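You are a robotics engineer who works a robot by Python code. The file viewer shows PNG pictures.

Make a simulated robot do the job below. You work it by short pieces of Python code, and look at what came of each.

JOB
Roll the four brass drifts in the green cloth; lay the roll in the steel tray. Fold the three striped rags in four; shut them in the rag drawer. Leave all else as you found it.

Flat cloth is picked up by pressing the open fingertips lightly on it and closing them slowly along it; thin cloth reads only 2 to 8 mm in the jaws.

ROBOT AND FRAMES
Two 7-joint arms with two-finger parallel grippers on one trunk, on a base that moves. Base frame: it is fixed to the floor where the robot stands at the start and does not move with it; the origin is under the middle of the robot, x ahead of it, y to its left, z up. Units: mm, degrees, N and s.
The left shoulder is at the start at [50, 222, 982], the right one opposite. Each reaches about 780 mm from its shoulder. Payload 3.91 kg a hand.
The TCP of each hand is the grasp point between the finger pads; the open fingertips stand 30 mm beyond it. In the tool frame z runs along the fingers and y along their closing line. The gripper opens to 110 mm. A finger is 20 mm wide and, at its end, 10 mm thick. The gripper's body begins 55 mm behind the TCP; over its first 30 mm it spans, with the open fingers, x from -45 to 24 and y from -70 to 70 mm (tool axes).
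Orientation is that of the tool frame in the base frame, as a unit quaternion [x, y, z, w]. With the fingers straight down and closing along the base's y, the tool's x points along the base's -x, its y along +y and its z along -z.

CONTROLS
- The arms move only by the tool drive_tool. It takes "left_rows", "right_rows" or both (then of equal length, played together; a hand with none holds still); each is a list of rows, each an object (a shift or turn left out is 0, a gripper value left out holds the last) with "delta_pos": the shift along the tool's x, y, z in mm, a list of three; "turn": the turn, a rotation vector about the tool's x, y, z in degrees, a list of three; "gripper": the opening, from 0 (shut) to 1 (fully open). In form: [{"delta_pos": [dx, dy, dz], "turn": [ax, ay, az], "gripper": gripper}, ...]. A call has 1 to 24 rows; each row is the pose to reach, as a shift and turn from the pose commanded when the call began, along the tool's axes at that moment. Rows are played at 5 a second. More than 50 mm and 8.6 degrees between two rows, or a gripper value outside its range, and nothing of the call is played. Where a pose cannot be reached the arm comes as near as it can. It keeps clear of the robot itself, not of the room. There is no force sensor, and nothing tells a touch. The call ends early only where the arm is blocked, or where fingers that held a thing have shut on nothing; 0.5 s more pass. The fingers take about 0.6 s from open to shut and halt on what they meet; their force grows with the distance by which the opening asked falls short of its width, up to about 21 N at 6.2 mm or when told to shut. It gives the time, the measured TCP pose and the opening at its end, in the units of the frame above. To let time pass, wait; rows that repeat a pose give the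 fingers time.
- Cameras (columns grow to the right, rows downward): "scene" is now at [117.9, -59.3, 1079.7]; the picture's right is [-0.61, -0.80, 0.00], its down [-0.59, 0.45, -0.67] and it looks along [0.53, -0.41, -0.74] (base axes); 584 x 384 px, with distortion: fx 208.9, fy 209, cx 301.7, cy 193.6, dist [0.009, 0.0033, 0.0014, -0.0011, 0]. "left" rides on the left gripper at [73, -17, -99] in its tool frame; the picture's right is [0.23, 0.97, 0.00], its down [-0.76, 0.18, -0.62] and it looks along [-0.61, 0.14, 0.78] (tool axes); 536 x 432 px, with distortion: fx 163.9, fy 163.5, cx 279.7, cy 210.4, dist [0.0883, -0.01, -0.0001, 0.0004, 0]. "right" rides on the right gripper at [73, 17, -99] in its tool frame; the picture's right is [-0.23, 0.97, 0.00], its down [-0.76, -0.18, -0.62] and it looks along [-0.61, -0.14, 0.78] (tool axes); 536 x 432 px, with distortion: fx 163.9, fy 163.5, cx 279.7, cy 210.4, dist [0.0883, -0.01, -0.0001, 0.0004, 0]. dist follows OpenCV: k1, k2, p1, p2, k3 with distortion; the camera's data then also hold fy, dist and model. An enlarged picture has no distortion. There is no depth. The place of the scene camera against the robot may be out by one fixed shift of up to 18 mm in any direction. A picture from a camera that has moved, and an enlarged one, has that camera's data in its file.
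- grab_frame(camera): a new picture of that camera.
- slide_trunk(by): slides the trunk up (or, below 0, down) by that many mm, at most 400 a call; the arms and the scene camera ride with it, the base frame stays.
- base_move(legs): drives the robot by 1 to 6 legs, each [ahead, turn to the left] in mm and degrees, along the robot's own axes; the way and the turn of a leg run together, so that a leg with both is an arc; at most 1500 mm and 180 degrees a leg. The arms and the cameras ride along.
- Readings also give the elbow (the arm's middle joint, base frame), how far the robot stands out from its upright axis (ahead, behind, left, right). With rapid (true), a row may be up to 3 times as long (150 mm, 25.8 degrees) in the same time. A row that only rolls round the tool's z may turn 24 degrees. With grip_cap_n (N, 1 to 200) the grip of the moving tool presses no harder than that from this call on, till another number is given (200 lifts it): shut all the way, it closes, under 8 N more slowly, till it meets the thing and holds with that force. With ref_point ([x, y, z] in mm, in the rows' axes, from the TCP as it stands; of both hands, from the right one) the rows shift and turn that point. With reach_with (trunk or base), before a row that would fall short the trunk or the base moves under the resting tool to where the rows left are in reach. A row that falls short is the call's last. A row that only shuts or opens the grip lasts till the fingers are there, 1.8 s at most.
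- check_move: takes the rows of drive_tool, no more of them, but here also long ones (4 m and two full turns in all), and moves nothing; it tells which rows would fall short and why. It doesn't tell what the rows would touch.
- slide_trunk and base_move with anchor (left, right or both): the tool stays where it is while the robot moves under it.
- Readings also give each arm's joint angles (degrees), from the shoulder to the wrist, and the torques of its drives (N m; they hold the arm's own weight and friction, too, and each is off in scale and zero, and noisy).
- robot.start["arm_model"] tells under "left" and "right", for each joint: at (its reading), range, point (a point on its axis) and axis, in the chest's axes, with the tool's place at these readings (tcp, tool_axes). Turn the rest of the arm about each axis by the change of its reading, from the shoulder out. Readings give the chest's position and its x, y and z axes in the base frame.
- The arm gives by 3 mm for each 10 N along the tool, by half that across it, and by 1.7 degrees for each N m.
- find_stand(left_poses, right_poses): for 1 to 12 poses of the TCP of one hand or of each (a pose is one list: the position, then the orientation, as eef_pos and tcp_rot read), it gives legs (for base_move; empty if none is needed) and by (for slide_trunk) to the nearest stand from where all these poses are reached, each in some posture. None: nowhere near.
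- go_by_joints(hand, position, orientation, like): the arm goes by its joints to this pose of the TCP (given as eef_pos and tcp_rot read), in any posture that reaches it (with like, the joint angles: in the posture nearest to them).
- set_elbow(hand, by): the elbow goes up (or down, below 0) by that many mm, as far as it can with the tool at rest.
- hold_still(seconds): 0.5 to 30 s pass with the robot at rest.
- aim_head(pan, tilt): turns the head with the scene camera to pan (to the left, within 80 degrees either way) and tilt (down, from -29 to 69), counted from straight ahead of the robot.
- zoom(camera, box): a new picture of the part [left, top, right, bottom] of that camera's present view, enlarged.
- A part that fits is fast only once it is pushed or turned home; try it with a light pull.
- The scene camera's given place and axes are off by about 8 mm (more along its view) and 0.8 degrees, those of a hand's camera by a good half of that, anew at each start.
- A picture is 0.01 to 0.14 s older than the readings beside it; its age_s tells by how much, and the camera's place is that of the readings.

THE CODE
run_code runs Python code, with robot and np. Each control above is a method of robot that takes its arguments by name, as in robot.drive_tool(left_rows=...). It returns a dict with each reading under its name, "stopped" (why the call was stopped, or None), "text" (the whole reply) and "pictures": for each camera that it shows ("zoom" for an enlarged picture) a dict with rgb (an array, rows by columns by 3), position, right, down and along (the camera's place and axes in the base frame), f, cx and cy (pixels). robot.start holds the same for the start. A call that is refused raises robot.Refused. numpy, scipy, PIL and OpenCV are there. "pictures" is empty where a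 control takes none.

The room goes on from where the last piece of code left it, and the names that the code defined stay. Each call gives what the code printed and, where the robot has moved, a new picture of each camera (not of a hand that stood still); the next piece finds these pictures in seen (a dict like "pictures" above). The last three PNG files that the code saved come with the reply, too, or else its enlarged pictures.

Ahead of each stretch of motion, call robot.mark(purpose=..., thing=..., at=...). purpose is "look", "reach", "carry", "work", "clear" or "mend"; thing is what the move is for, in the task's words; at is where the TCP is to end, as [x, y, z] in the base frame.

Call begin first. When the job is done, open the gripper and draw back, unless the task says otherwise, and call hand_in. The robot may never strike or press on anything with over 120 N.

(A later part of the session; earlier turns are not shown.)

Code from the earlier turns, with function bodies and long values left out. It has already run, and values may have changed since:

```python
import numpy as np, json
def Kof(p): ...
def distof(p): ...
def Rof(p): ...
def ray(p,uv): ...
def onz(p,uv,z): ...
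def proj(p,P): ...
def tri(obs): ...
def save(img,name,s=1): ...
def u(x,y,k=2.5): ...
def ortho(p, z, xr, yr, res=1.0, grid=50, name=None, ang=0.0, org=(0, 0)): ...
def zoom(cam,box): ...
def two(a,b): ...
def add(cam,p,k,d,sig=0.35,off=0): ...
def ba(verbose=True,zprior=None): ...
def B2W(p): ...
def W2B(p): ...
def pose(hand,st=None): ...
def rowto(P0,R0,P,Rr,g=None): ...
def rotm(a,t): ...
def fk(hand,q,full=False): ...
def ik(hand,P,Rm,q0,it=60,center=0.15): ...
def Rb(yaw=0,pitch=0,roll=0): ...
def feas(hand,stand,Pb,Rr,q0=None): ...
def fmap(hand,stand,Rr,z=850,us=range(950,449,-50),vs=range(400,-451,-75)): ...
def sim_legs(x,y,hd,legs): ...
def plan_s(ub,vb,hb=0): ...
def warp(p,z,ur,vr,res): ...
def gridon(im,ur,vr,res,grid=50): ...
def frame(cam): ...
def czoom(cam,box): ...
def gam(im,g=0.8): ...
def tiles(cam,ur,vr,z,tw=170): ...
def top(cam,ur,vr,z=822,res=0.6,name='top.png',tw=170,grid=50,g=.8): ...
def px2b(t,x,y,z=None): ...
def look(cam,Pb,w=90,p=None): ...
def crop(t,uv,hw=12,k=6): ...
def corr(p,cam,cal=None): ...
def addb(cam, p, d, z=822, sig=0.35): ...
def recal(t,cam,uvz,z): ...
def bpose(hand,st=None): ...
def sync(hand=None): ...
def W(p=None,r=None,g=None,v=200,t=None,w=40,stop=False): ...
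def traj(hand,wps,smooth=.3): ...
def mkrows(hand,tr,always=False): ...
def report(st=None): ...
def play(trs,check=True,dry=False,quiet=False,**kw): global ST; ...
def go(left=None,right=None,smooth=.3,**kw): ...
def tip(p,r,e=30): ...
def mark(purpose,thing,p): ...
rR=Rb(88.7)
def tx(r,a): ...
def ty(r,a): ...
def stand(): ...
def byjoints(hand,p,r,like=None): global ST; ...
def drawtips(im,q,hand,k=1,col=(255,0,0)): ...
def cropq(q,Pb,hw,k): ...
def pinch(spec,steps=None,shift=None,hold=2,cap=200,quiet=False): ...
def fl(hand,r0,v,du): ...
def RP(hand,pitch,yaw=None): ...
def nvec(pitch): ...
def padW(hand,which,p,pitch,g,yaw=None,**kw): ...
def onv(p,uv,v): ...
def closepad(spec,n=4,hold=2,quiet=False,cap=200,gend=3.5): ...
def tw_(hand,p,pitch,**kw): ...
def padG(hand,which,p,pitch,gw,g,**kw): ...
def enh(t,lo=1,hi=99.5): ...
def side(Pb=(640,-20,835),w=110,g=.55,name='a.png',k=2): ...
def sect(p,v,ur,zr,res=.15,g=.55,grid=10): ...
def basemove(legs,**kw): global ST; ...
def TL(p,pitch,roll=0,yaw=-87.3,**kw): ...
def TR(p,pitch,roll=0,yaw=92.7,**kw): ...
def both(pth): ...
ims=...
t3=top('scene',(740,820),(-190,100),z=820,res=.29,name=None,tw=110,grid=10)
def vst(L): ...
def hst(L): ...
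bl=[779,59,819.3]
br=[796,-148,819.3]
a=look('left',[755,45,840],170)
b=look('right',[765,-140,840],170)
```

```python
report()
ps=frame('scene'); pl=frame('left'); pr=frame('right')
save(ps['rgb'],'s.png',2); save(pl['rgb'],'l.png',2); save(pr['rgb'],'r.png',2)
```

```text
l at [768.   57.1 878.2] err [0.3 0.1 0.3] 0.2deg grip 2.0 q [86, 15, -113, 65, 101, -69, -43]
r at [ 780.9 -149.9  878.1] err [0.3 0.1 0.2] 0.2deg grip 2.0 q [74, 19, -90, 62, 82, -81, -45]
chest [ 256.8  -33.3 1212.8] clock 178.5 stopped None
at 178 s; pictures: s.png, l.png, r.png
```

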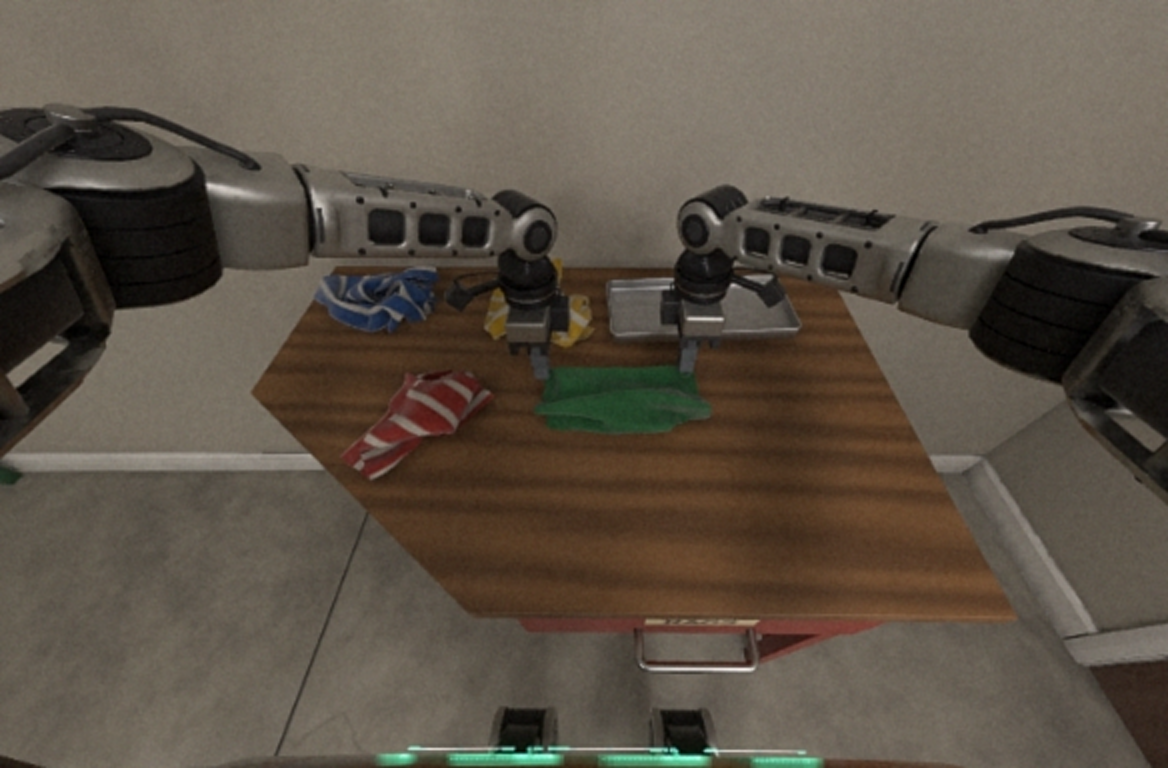

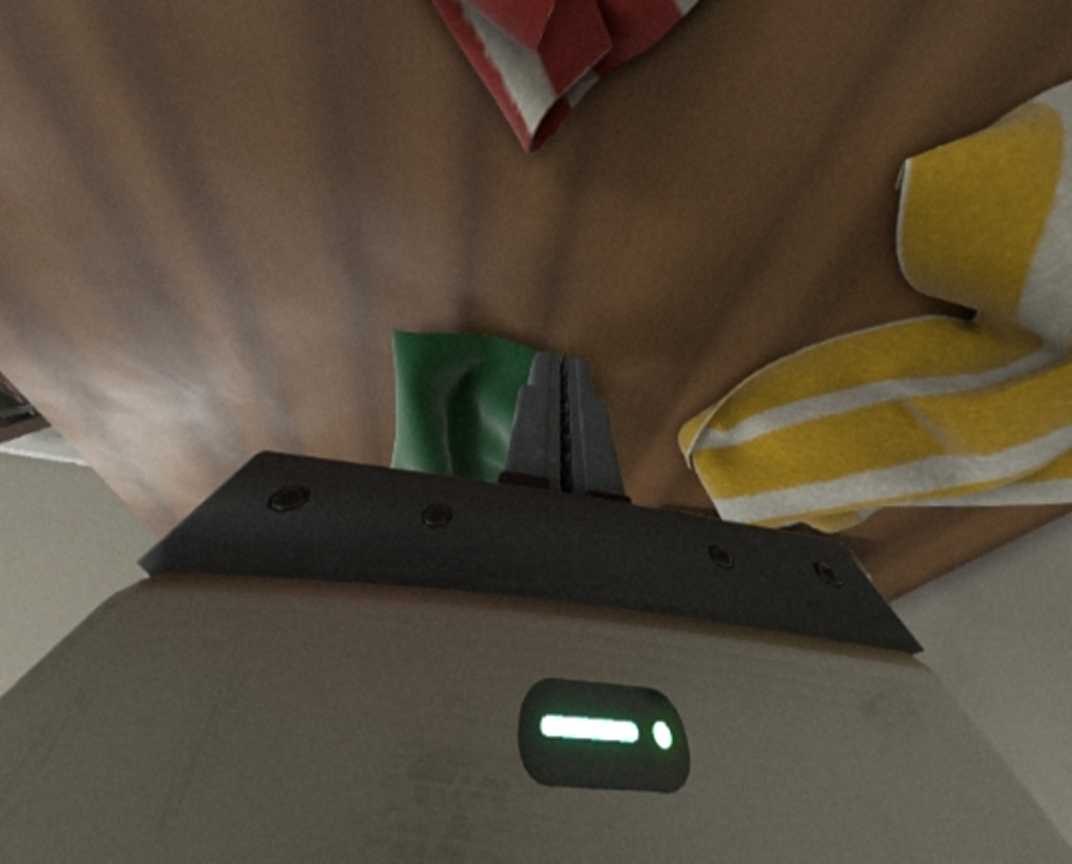

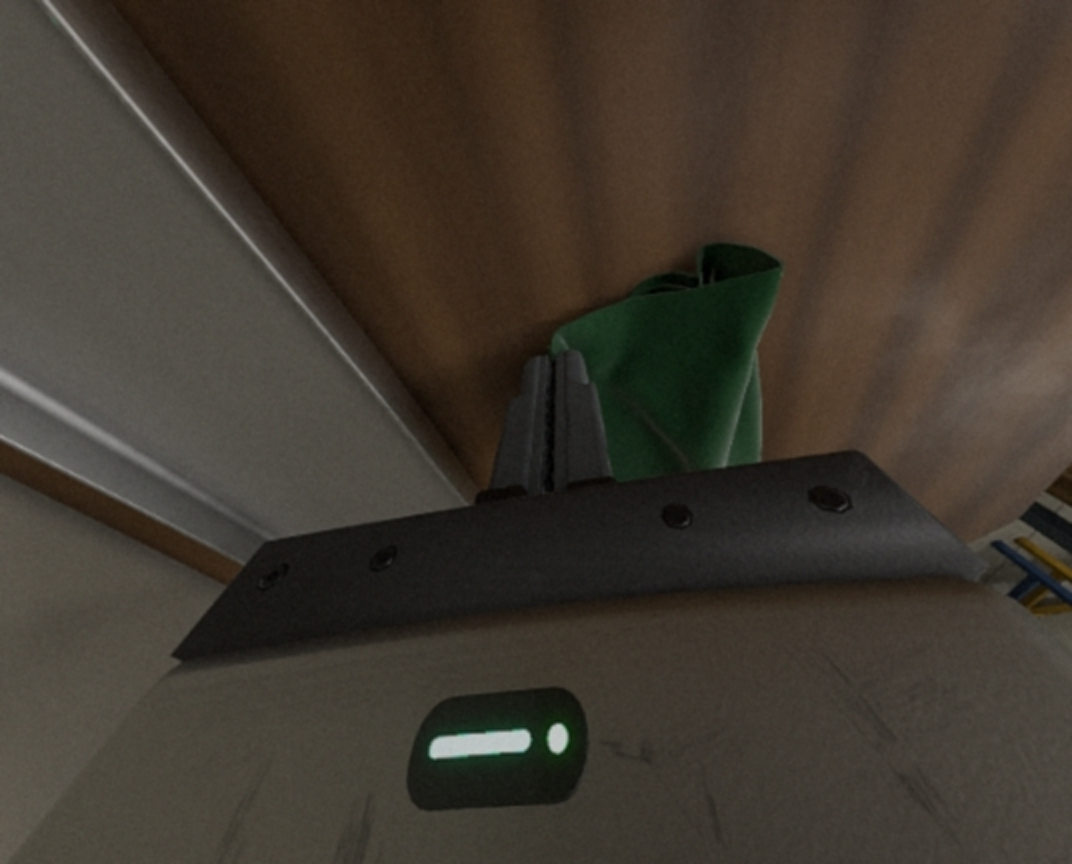

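```python
a=look('scene',[730,-45,835],w=110); save(gam(a['rgb'],.7),'a.png',1.5)
b=look('left',[725,65,830],w=130); c=look('right',[725,-165,830],w=130)
save(gam(b['rgb'],.6),'b.png',1.5);save(gam(c['rgb'],.6),'c.png',1.5)
```

```text
at 178 s; pictures: a.png, b.png, c.png
```

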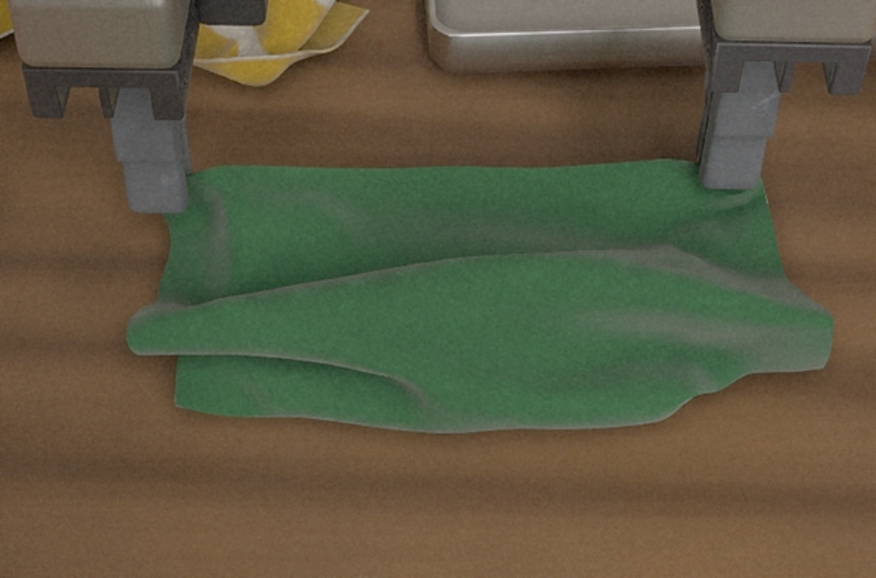

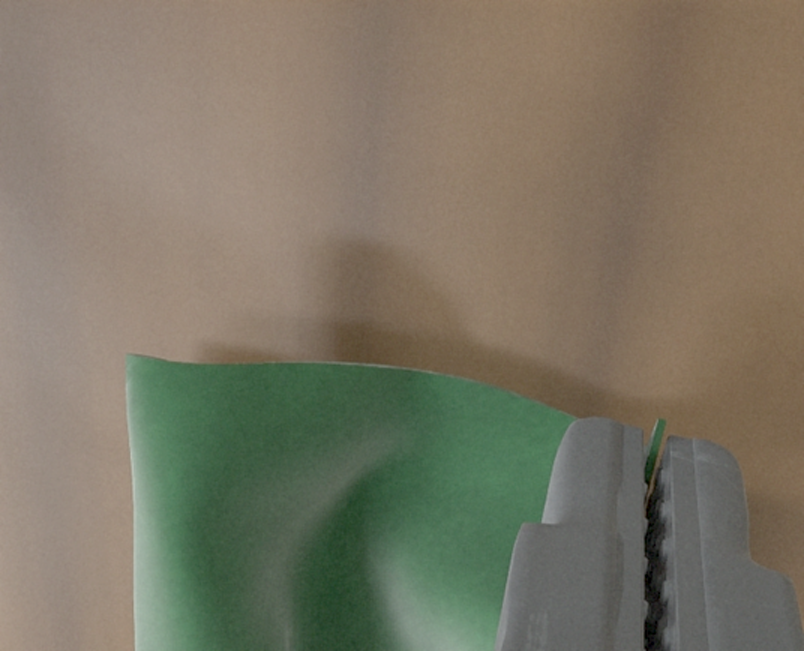

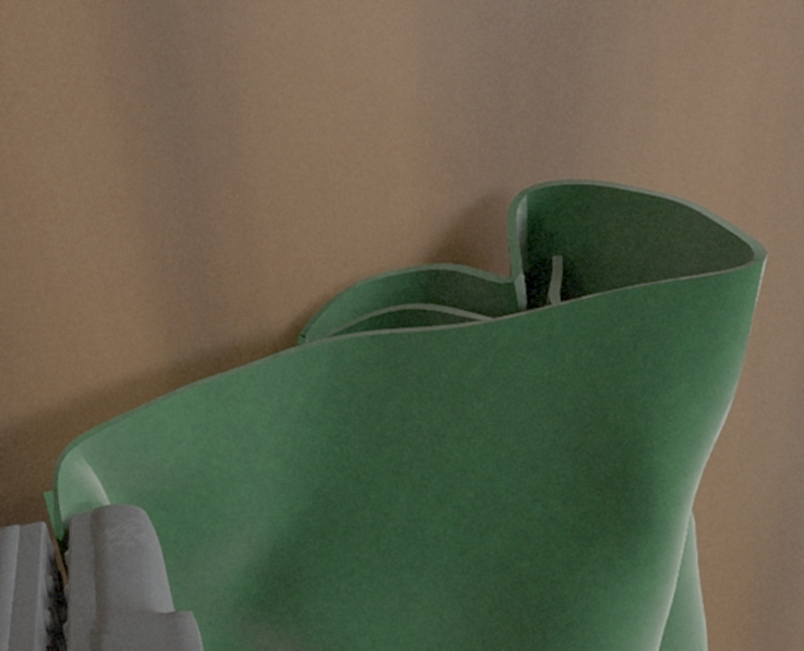

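```python
mark('mend','green cloth',[688,50,975])
go(left=[tw_('left',[735,53,905],-3,v=110),tw_('left',[685,48,945],0,v=110)],
   right=[tw_('right',[742,-153,905],-3,v=110),tw_('right',[688,-158,945],0,v=110)])
a=look('scene',[700,-45,870],w=130)
b=look('left',[725,-20,830],w=170); c=look('right',[725,-80,830],w=170)
save(gam(a['rgb'],.7),'a.png',1.5);save(gam(b['rgb'],.6),'b.png',1.7);save(gam(c['rgb'],.6),'c.png',1.7)
```

```text
l at [684.9  48.1 974.9] err [-0.1  0.1 -0.1] 0.1deg grip 2.0 q [101, 26, -113, 100, 97, -70, -20]
r at [ 688.  -158.6  974.8] err [-0.  -0.6 -0.2] 0.2deg grip 2.0 q [81, 36, -88, 103, 82, -89, -22]
chest [ 256.9  -33.3 1213.5] clock 180.6 stopped None
at 181 s; pictures: scene, right, left, a.png, b.png, c.png
```

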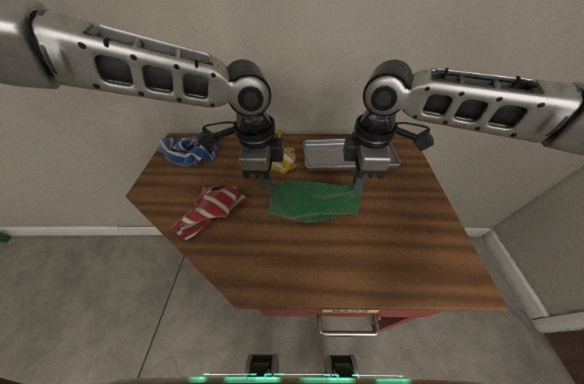

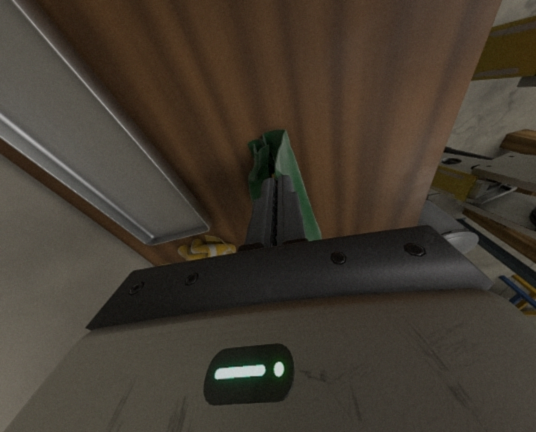

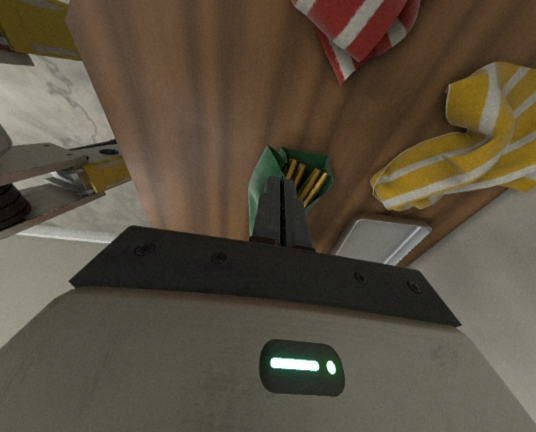

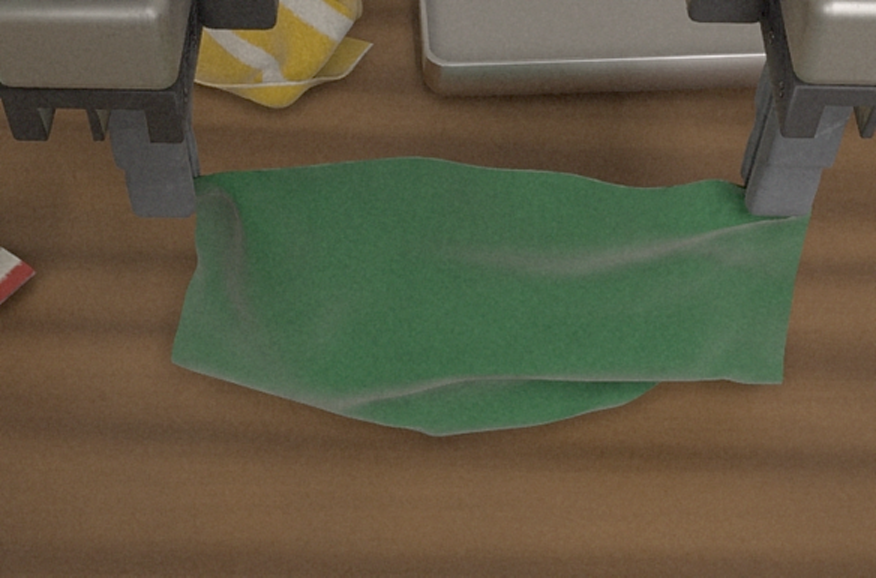

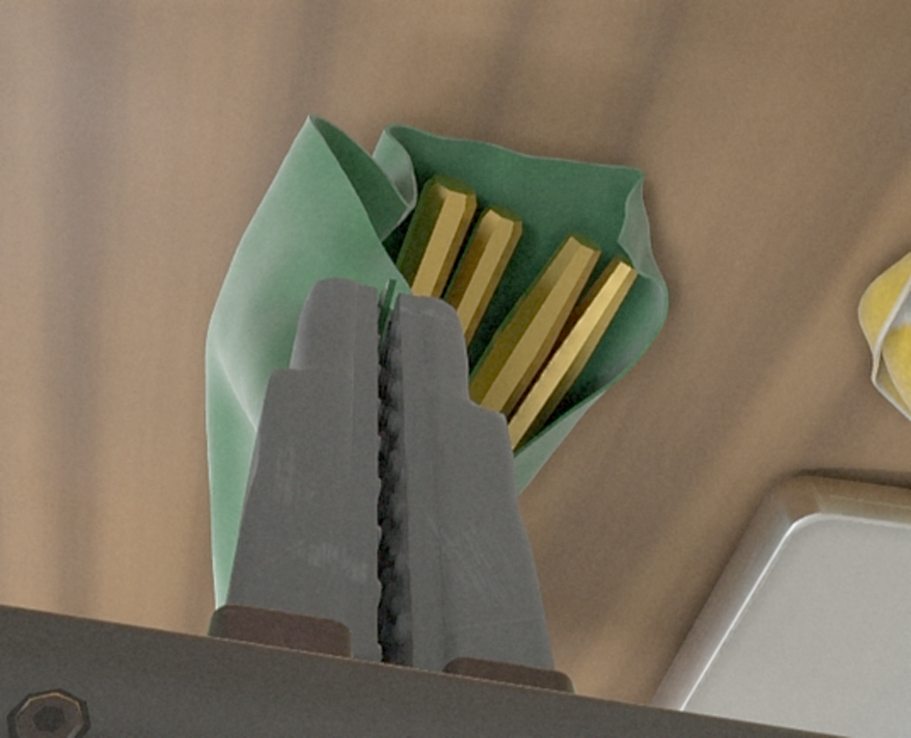

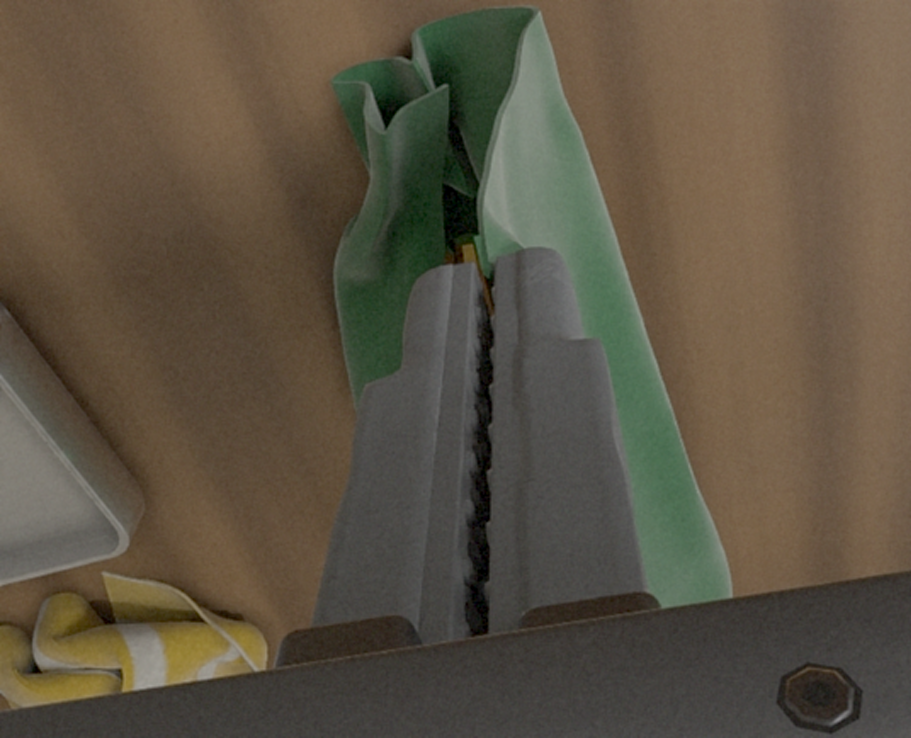

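```python
mark('mend','green cloth',[535,45,865])
L=[tw_('left',[620,46,922],-4,v=130),tw_('left',[565,45,875],-10,v=130),tw_('left',[535,45,836],-15,v=100)]
Rr_=[tw_('right',[625,-163,922],-4,v=130),tw_('right',[570,-166,875],-10,v=130),tw_('right',[540,-167,836],-15,v=100)]
go(left=L,right=Rr_)
t=top('scene',(480,820),(-230,130),z=824,res=.45,name='a.png')
b=look('left',[700,-20,830],w=200); c=look('right',[700,-80,830],w=200)
save(gam(b['rgb'],.6),'b.png',1.5);save(gam(c['rgb'],.6),'c.png',1.5)
```

```text
l at [542.6  44.6 865.2] err [-0.2 -0.4  0.2] 0.1deg grip 2.0 q [87, 24, -121, 112, 91, -62, -6]
r at [ 548.  -166.8  864.4] err [ 0.2  0.2 -0.6] 0.2deg grip 2.0 q [66, 41, -97, 116, 78, -82, -13]
chest [ 256.9  -33.3 1213.4] clock 183.8 stopped None
at 184 s; pictures: scene, right, left, a.png, b.png, c.png
```

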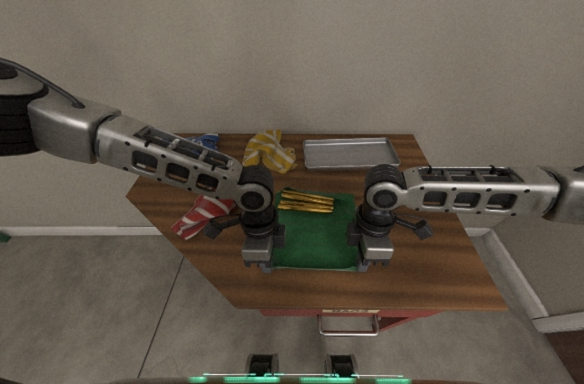

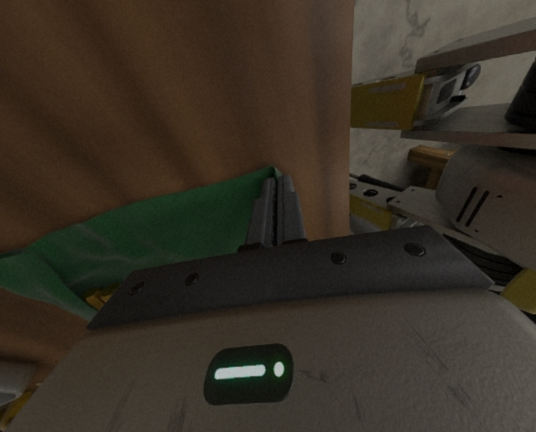

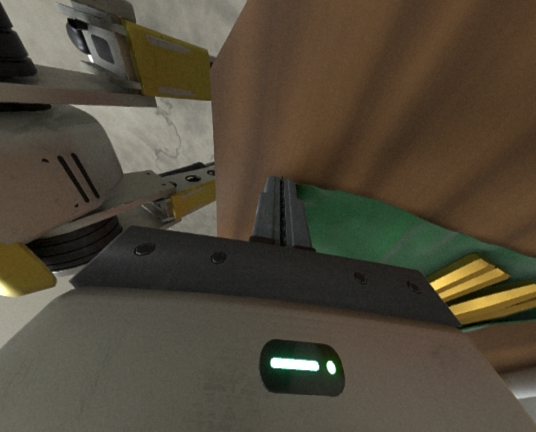

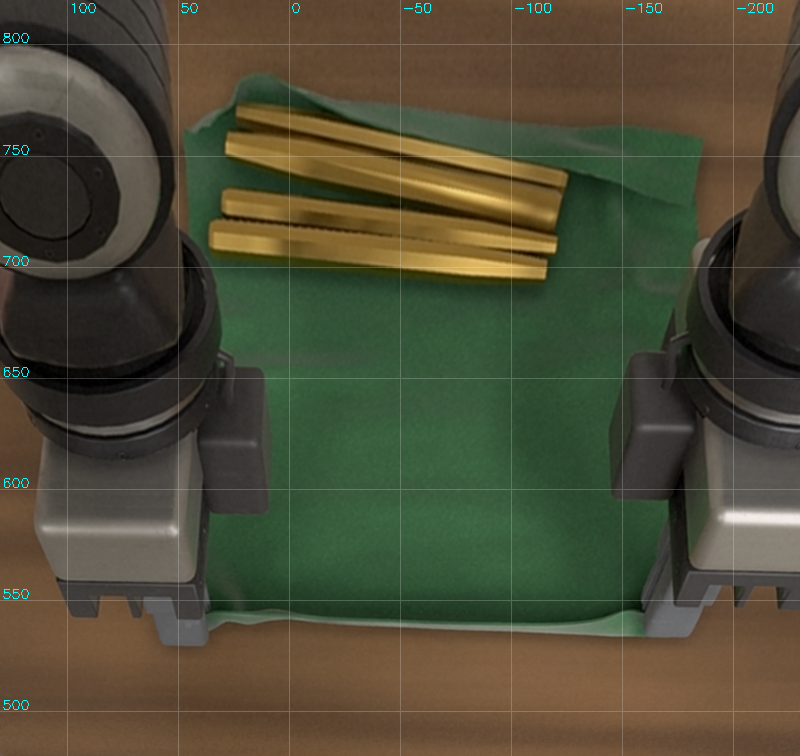

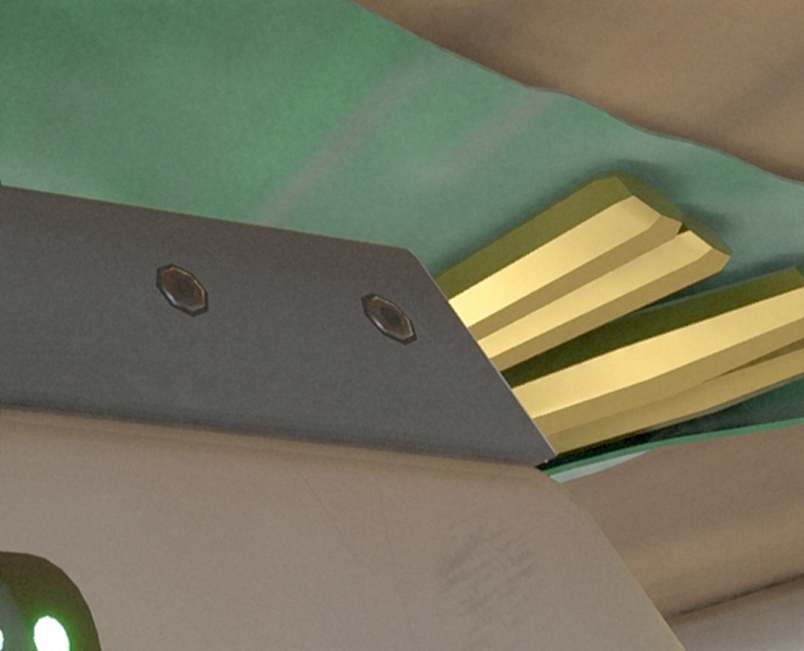

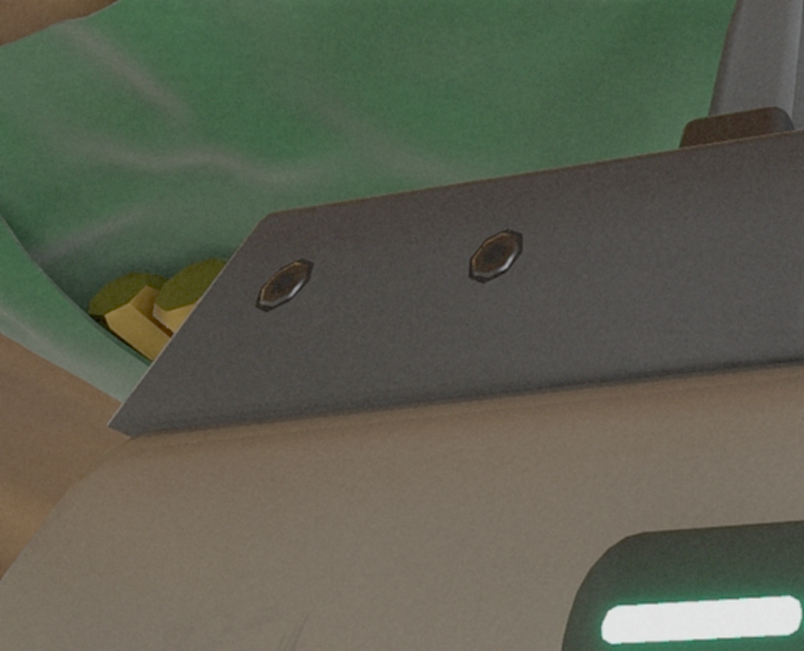

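```python
mark('mend','green cloth',[528,45,854])
go(left=[tw_('left',[521,45,825],-15,v=60,stop=True),tw_('left',[519,45,826],-15,g=18,t=.4,stop=True)],
   right=[tw_('right',[524,-168,825],-15,v=60,stop=True),tw_('right',[522,-168,826],-15,g=18,t=.4,stop=True)],quiet=True)
mark('reach','brass drifts',[740,70,925])
go(left=[tw_('left',[527,46,865],-12,v=150),tw_('left',[640,60,900],-5,v=220),tw_('left',[735,65,895],0,g=8,v=200)],
   right=[tw_('right',[530,-169,865],-12,v=150),tw_('right',[640,-180,900],-5,v=220),tw_('right',[735,-185,895],0,g=26,v=200)])
t=top('scene',(480,820),(-230,130),z=824,res=.45,name='a.png')
b=look('left',[750,20,830],w=130); c=look('right',[740,-140,830],w=130)
save(gam(b['rgb'],.6),'b.png',1.7);save(gam(c['rgb'],.6),'c.png',1.7)
```

```text
l at [734.9  64.4 925.1] err [-0.1 -0.6  0.1] 0.2deg grip 9.4 q [94, 23, -115, 86, 97, -67, -30]
r at [ 735.4 -185.4  925.1] err [ 0.4 -0.4  0.1] 0.2deg grip 24.6 q [77, 35, -90, 89, 79, -82, -34]
chest [ 256.7  -33.4 1213.1] clock 187.6 stopped None
at 188 s; pictures: scene, right, left, a.png, b.png, c.png
```

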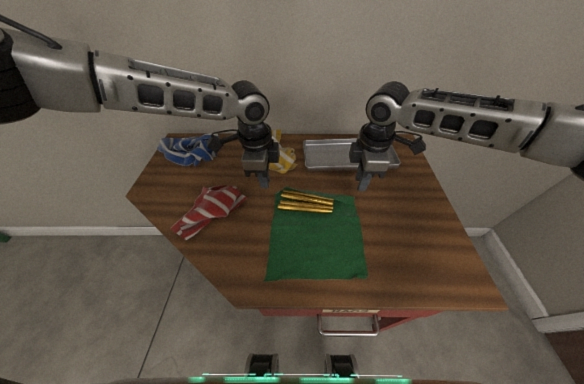

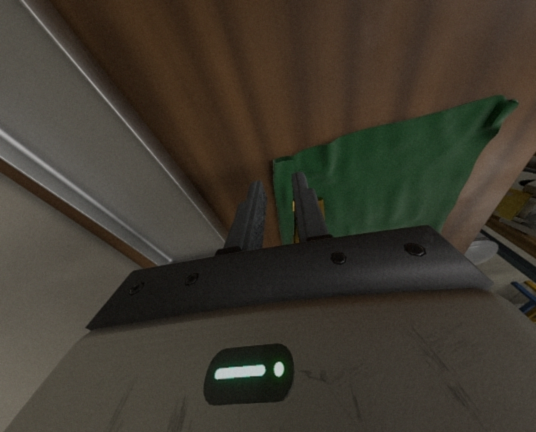

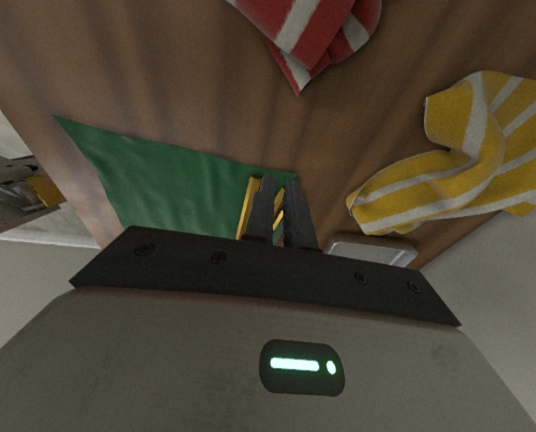

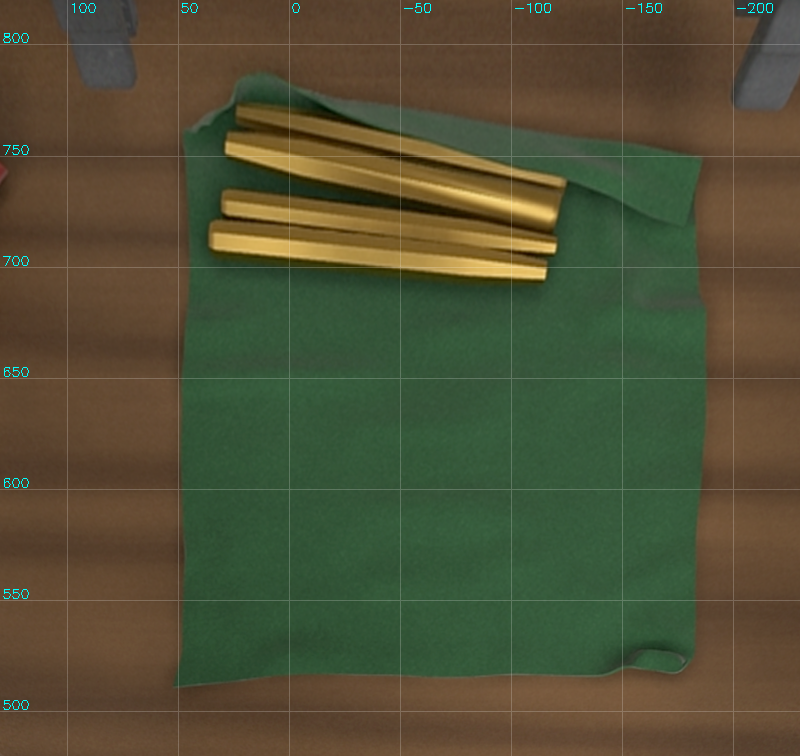

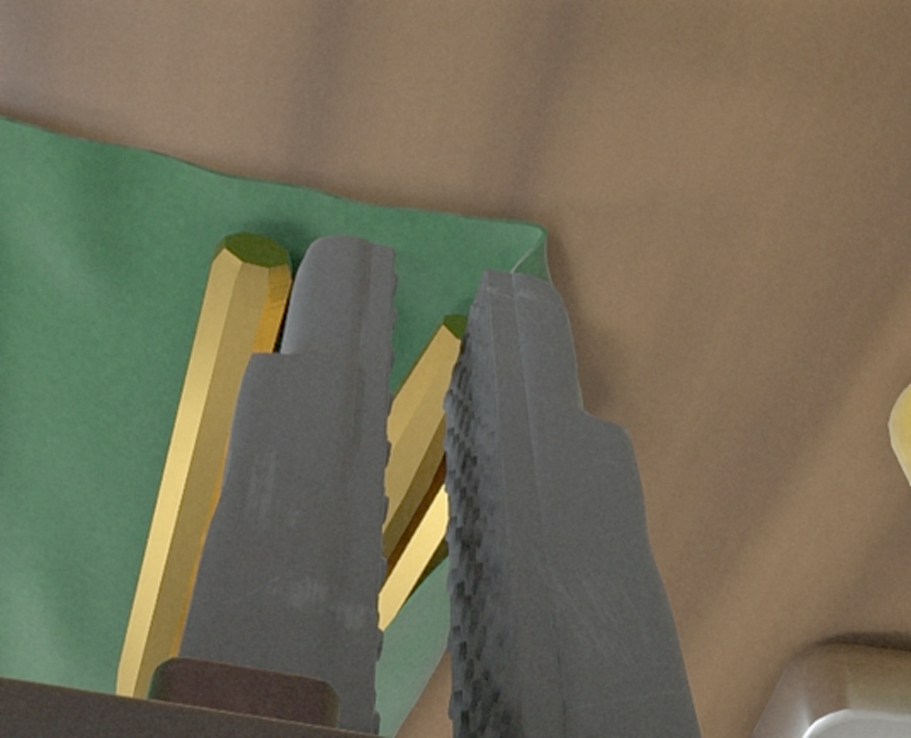

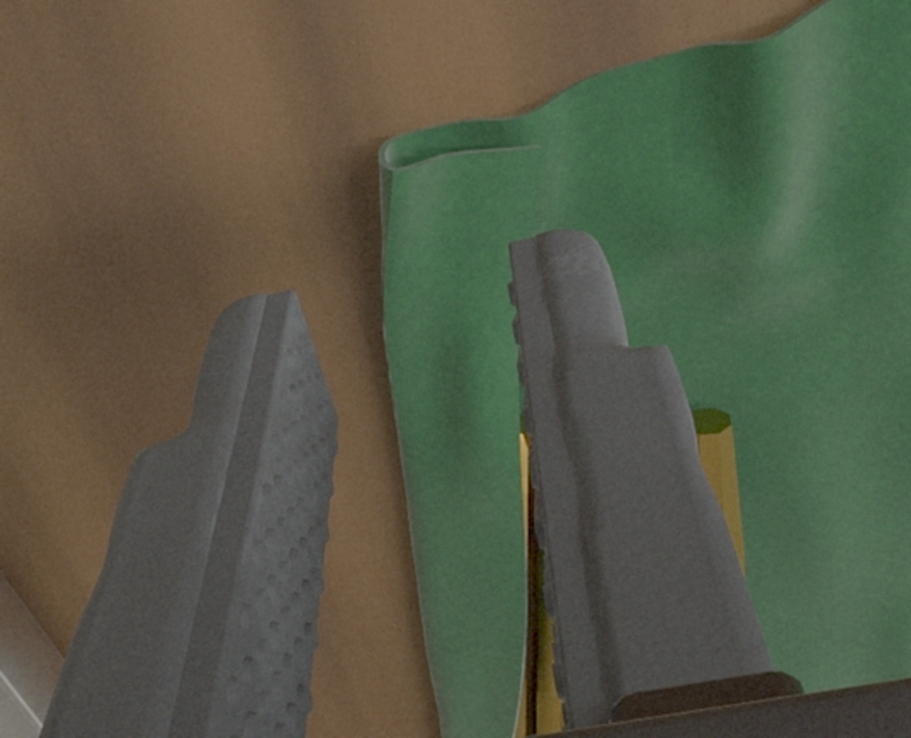

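```python
mark('reach','brass drifts',[727,5,880])
go(left=[tw_('left',[728,25,872],0,g=60,v=90),tw_('left',[726,5,850],0,g=80,v=80)],
   right=[padW('right',-1,[700,-173,838],25,24,v=120)])
pl=frame('left')
b=look('left',[740,10,830],w=190); c=look('right',[725,-175,828],w=130)
a=look('scene',[740,-70,828],w=110)
save(gam(a['rgb'],.7),'a.png',1.5);save(gam(b['rgb'],.6),'b.png',1.9);save(gam(c['rgb'],.6),'c.png',1.5)
```

```text
l at [725.8   5.1 879.9] err [-0.2  0.1 -0.1] 0.4deg grip 80.3 q [88, 12, -115, 78, 94, -65, -26]
r at [ 697.9 -173.   870.6] err [-0.3  0.   0.3] 0.2deg grip 24.6 q [68, 41, -97, 111, 40, -71, -7]
chest [ 256.8  -33.3 1213.1] clock 189.2 stopped None
at 189 s; pictures: scene, right, left, a.png, b.png, c.png
```

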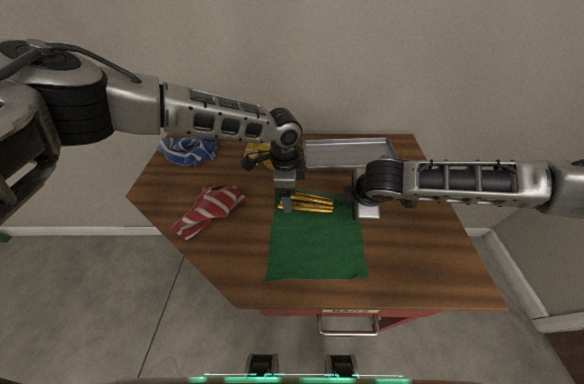

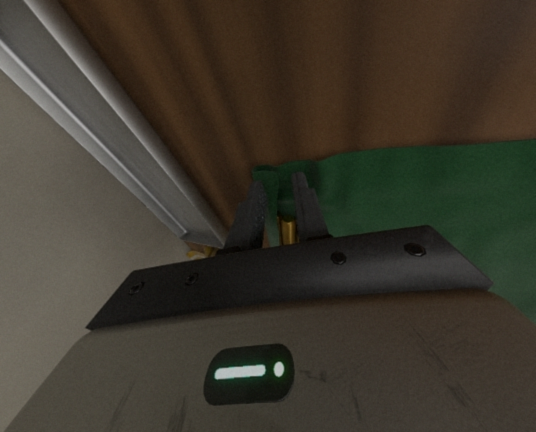

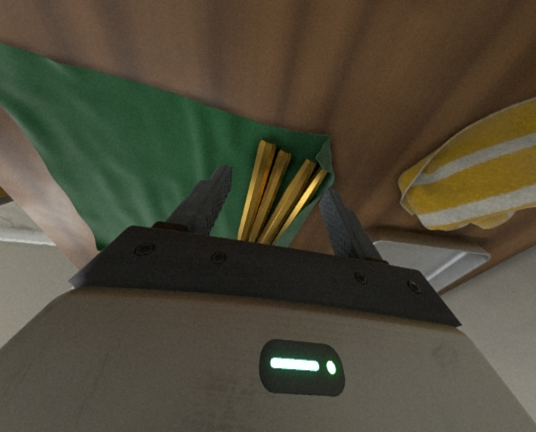

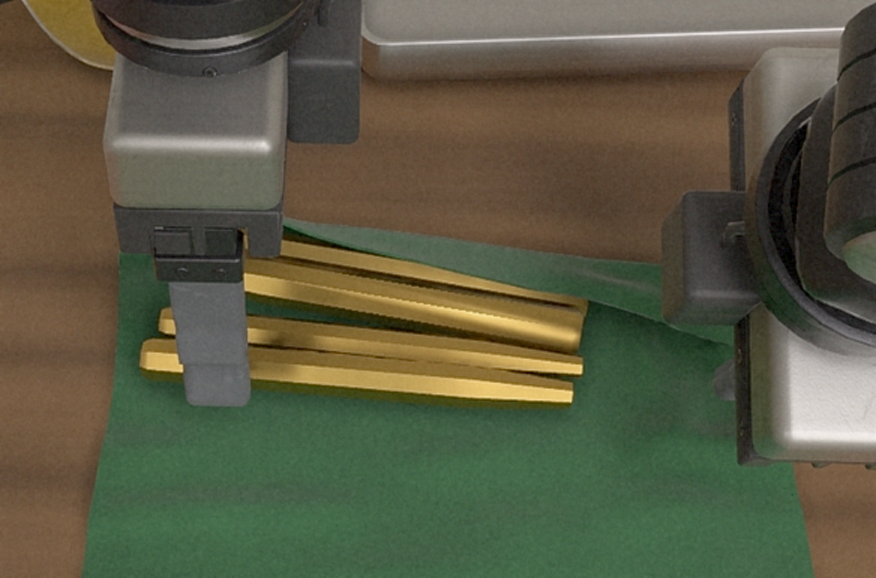

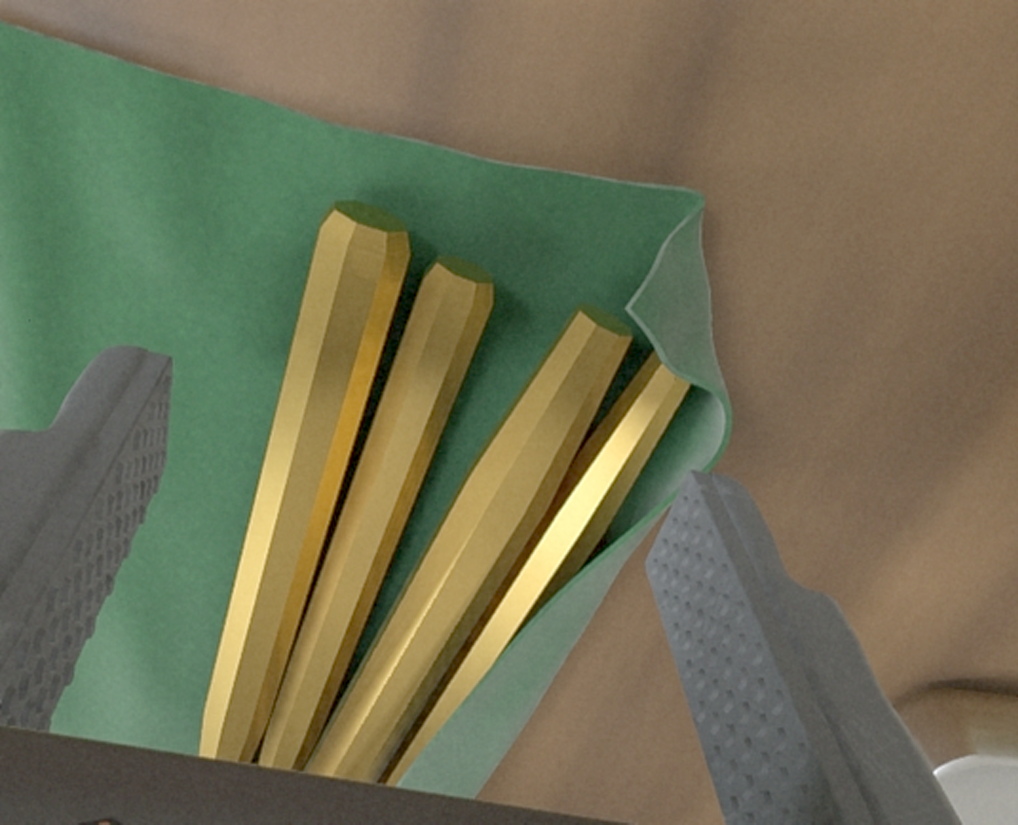

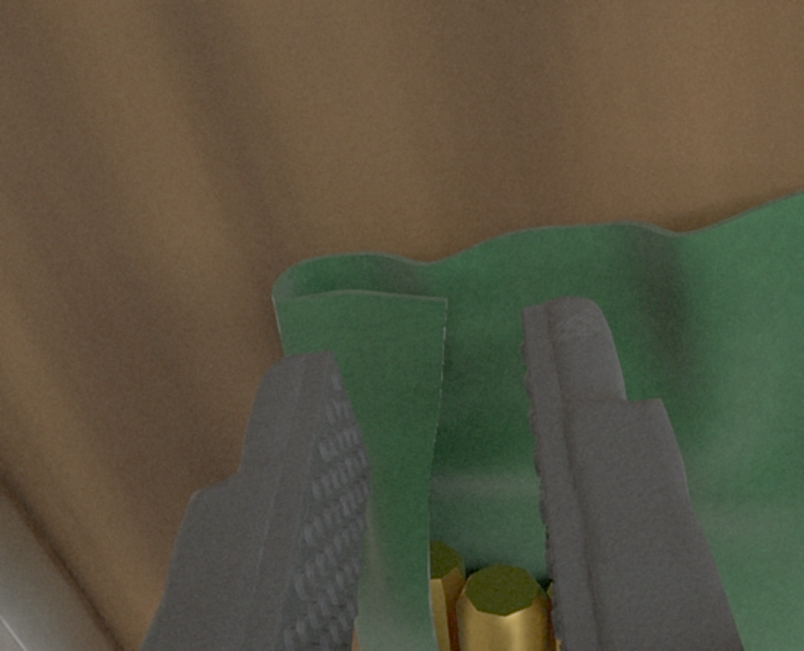

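```python
for nm,(x,y) in dict(corner=(627,307),e1=(722,410),e2=(715,460),e3=(670,500),e4=(600,555),fold=(702,195),r12=(672,368),r12b=(560,560),r17=(605,322),r13=(462,270),r15=(368,218)).items():
    print(nm,[np.round(W2B(onz(b,[[x/1.9,y/1.9]],z)[0])[:2],1).tolist() for z in (822,830,838,846)])
for nm,(x,y) in dict(corner=(446,300),e=(435,450),fold=(275,295),basedge=(430,262),be2=(560,226),be3=(690,232)).items():
    print('R',nm,[np.round(W2B(onz(c,[[x/1.5,y/1.5]],z)[0])[:2],1).tolist() for z in (820,825,830)])
for nm,(x,y) in dict(top=(255,73),top2=(290,84),cor=(186,131),rc=(686,226)).items():
    print('S',nm,[np.round(px2b(t,x,y,z)[:2],1).tolist() for z in (822,826,830,838,846)])
```

```text
corner [[755.2, 27.7], [753.0, 30.2], [750.7, 32.8], [748.4, 35.3]]
e1 [[779.1, 13.0], [775.6, 16.3], [772.1, 19.6], [768.6, 22.9]]
e2 [[782.0, 2.8], [778.4, 6.7], [774.7, 10.5], [771.1, 14.3]]
e3 [[776.9, -7.6], [773.5, -3.2], [770.1, 1.2], [766.7, 5.5]]
e4 [[767.7, -23.4], [764.8, -18.2], [761.9, -13.0], [758.9, -7.8]]
fold [[760.7, 47.6], [758.2, 49.1], [755.6, 50.6], [753.1, 52.1]]
r12 [[767.0, 18.8], [764.1, 21.8], [761.2, 24.8], [758.3, 27.8]]
r12b [[759.9, -26.4], [757.4, -21.1], [754.9, -15.8], [752.4, -10.4]]
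r17 [[752.4, 24.3], [750.3, 27.0], [748.1, 29.8], [746.0, 32.5]]
r13 [[725.9, 27.7], [725.2, 30.3], [724.4, 32.8], [723.7, 35.3]]
r15 [[709.0, 32.6], [709.1, 34.9], [709.2, 37.2], [709.4, 39.5]]
R corner [[720.5, -174.1], [717.3, -176.7], [714.2, -179.4]]
R e [[731.5, -144.5], [727.9, -148.2], [724.4, -152.0]]
R fold [[753.5, -176.3], [749.1, -178.8], [744.7, -181.4]]
R basedge [[721.4, -180.7], [718.2, -183.1], [715.0, -185.4]]
R be2 [[698.8, -185.0], [696.5, -187.2], [694.2, -189.4]]
R be3 [[680.4, -182.8], [678.8, -185.1], [677.2, -187.4]]
S top [[788.9, 15.5], [785.4, 15.0], [782.0, 14.6], [775.2, 13.8], [768.3, 13.0]]
S top2 [[783.9, -0.4], [780.5, -0.6], [777.1, -0.9], [770.4, -1.5], [763.6, -2.0]]
S cor [[762.7, 46.6], [759.4, 46.0], [756.2, 45.3], [749.8, 44.0], [743.4, 42.7]]
S rc [[719.7, -179.3], [716.9, -178.1], [714.0, -176.9], [708.3, -174.5], [702.6, -172.1]]
at 189 s; pictures: none, as the robot has not moved
```

```python
mark('work','brass drifts',[686,-30,855])
Y=dict(yaw=-90)
L=[padW('left',1,[759,8,835.5],0,80,v=60,stop=True,**Y),padW('left',1,[769,8,835],0,80,t=.4,stop=True,**Y),padW('left',1,[769.5,8,828.5],0,80,t=.4,stop=True,**Y),
   padW('left',1,[750,6,827],0,64,t=.7,**Y),padW('left',1,[738,-5,825.5],0,62,t=.5,**Y),padW('left',1,[728,-28,825],0,62,t=.7,**Y),padW('left',1,[717,-30,825],0,62,t=.5,**Y)]
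Rr_=[padW('right',1,[737,-169,832],6,26,v=80,stop=True),padW('right',1,[738,-169,825.3],6,26,t=.4,stop=True),padG('right',1,[738,-169,824.5],4,3.5,0,t=1.0,stop=True)]
go(left=L,right=Rr_,grip_cap_n=200)
b=look('left',[710,10,830],w=230); c=look('right',[735,-175,828],w=100)
a=look('scene',[720,-70,828],w=110)
save(gam(a['rgb'],.7),'a.png',1.5);save(gam(b['rgb'],.6),'b.png',1.9);save(gam(c['rgb'],.6),'c.png',1.5)
```

```text
l at [686.3 -29.4 854.8] err [ 0.3  0.6 -0.2] 0.1deg grip 62.4 q [86, 8, -118, 82, 90, -61, -14]
r at [ 733.9 -168.8  854.9] err [-0.2  0.2  0.6] 0.2deg grip 3.1 q [71, 31, -94, 86, 70, -73, -30]
chest [ 256.8  -33.2 1213.9] clock 194.0 stopped None
at 194 s; pictures: scene, right, left, a.png, b.png, c.png
```

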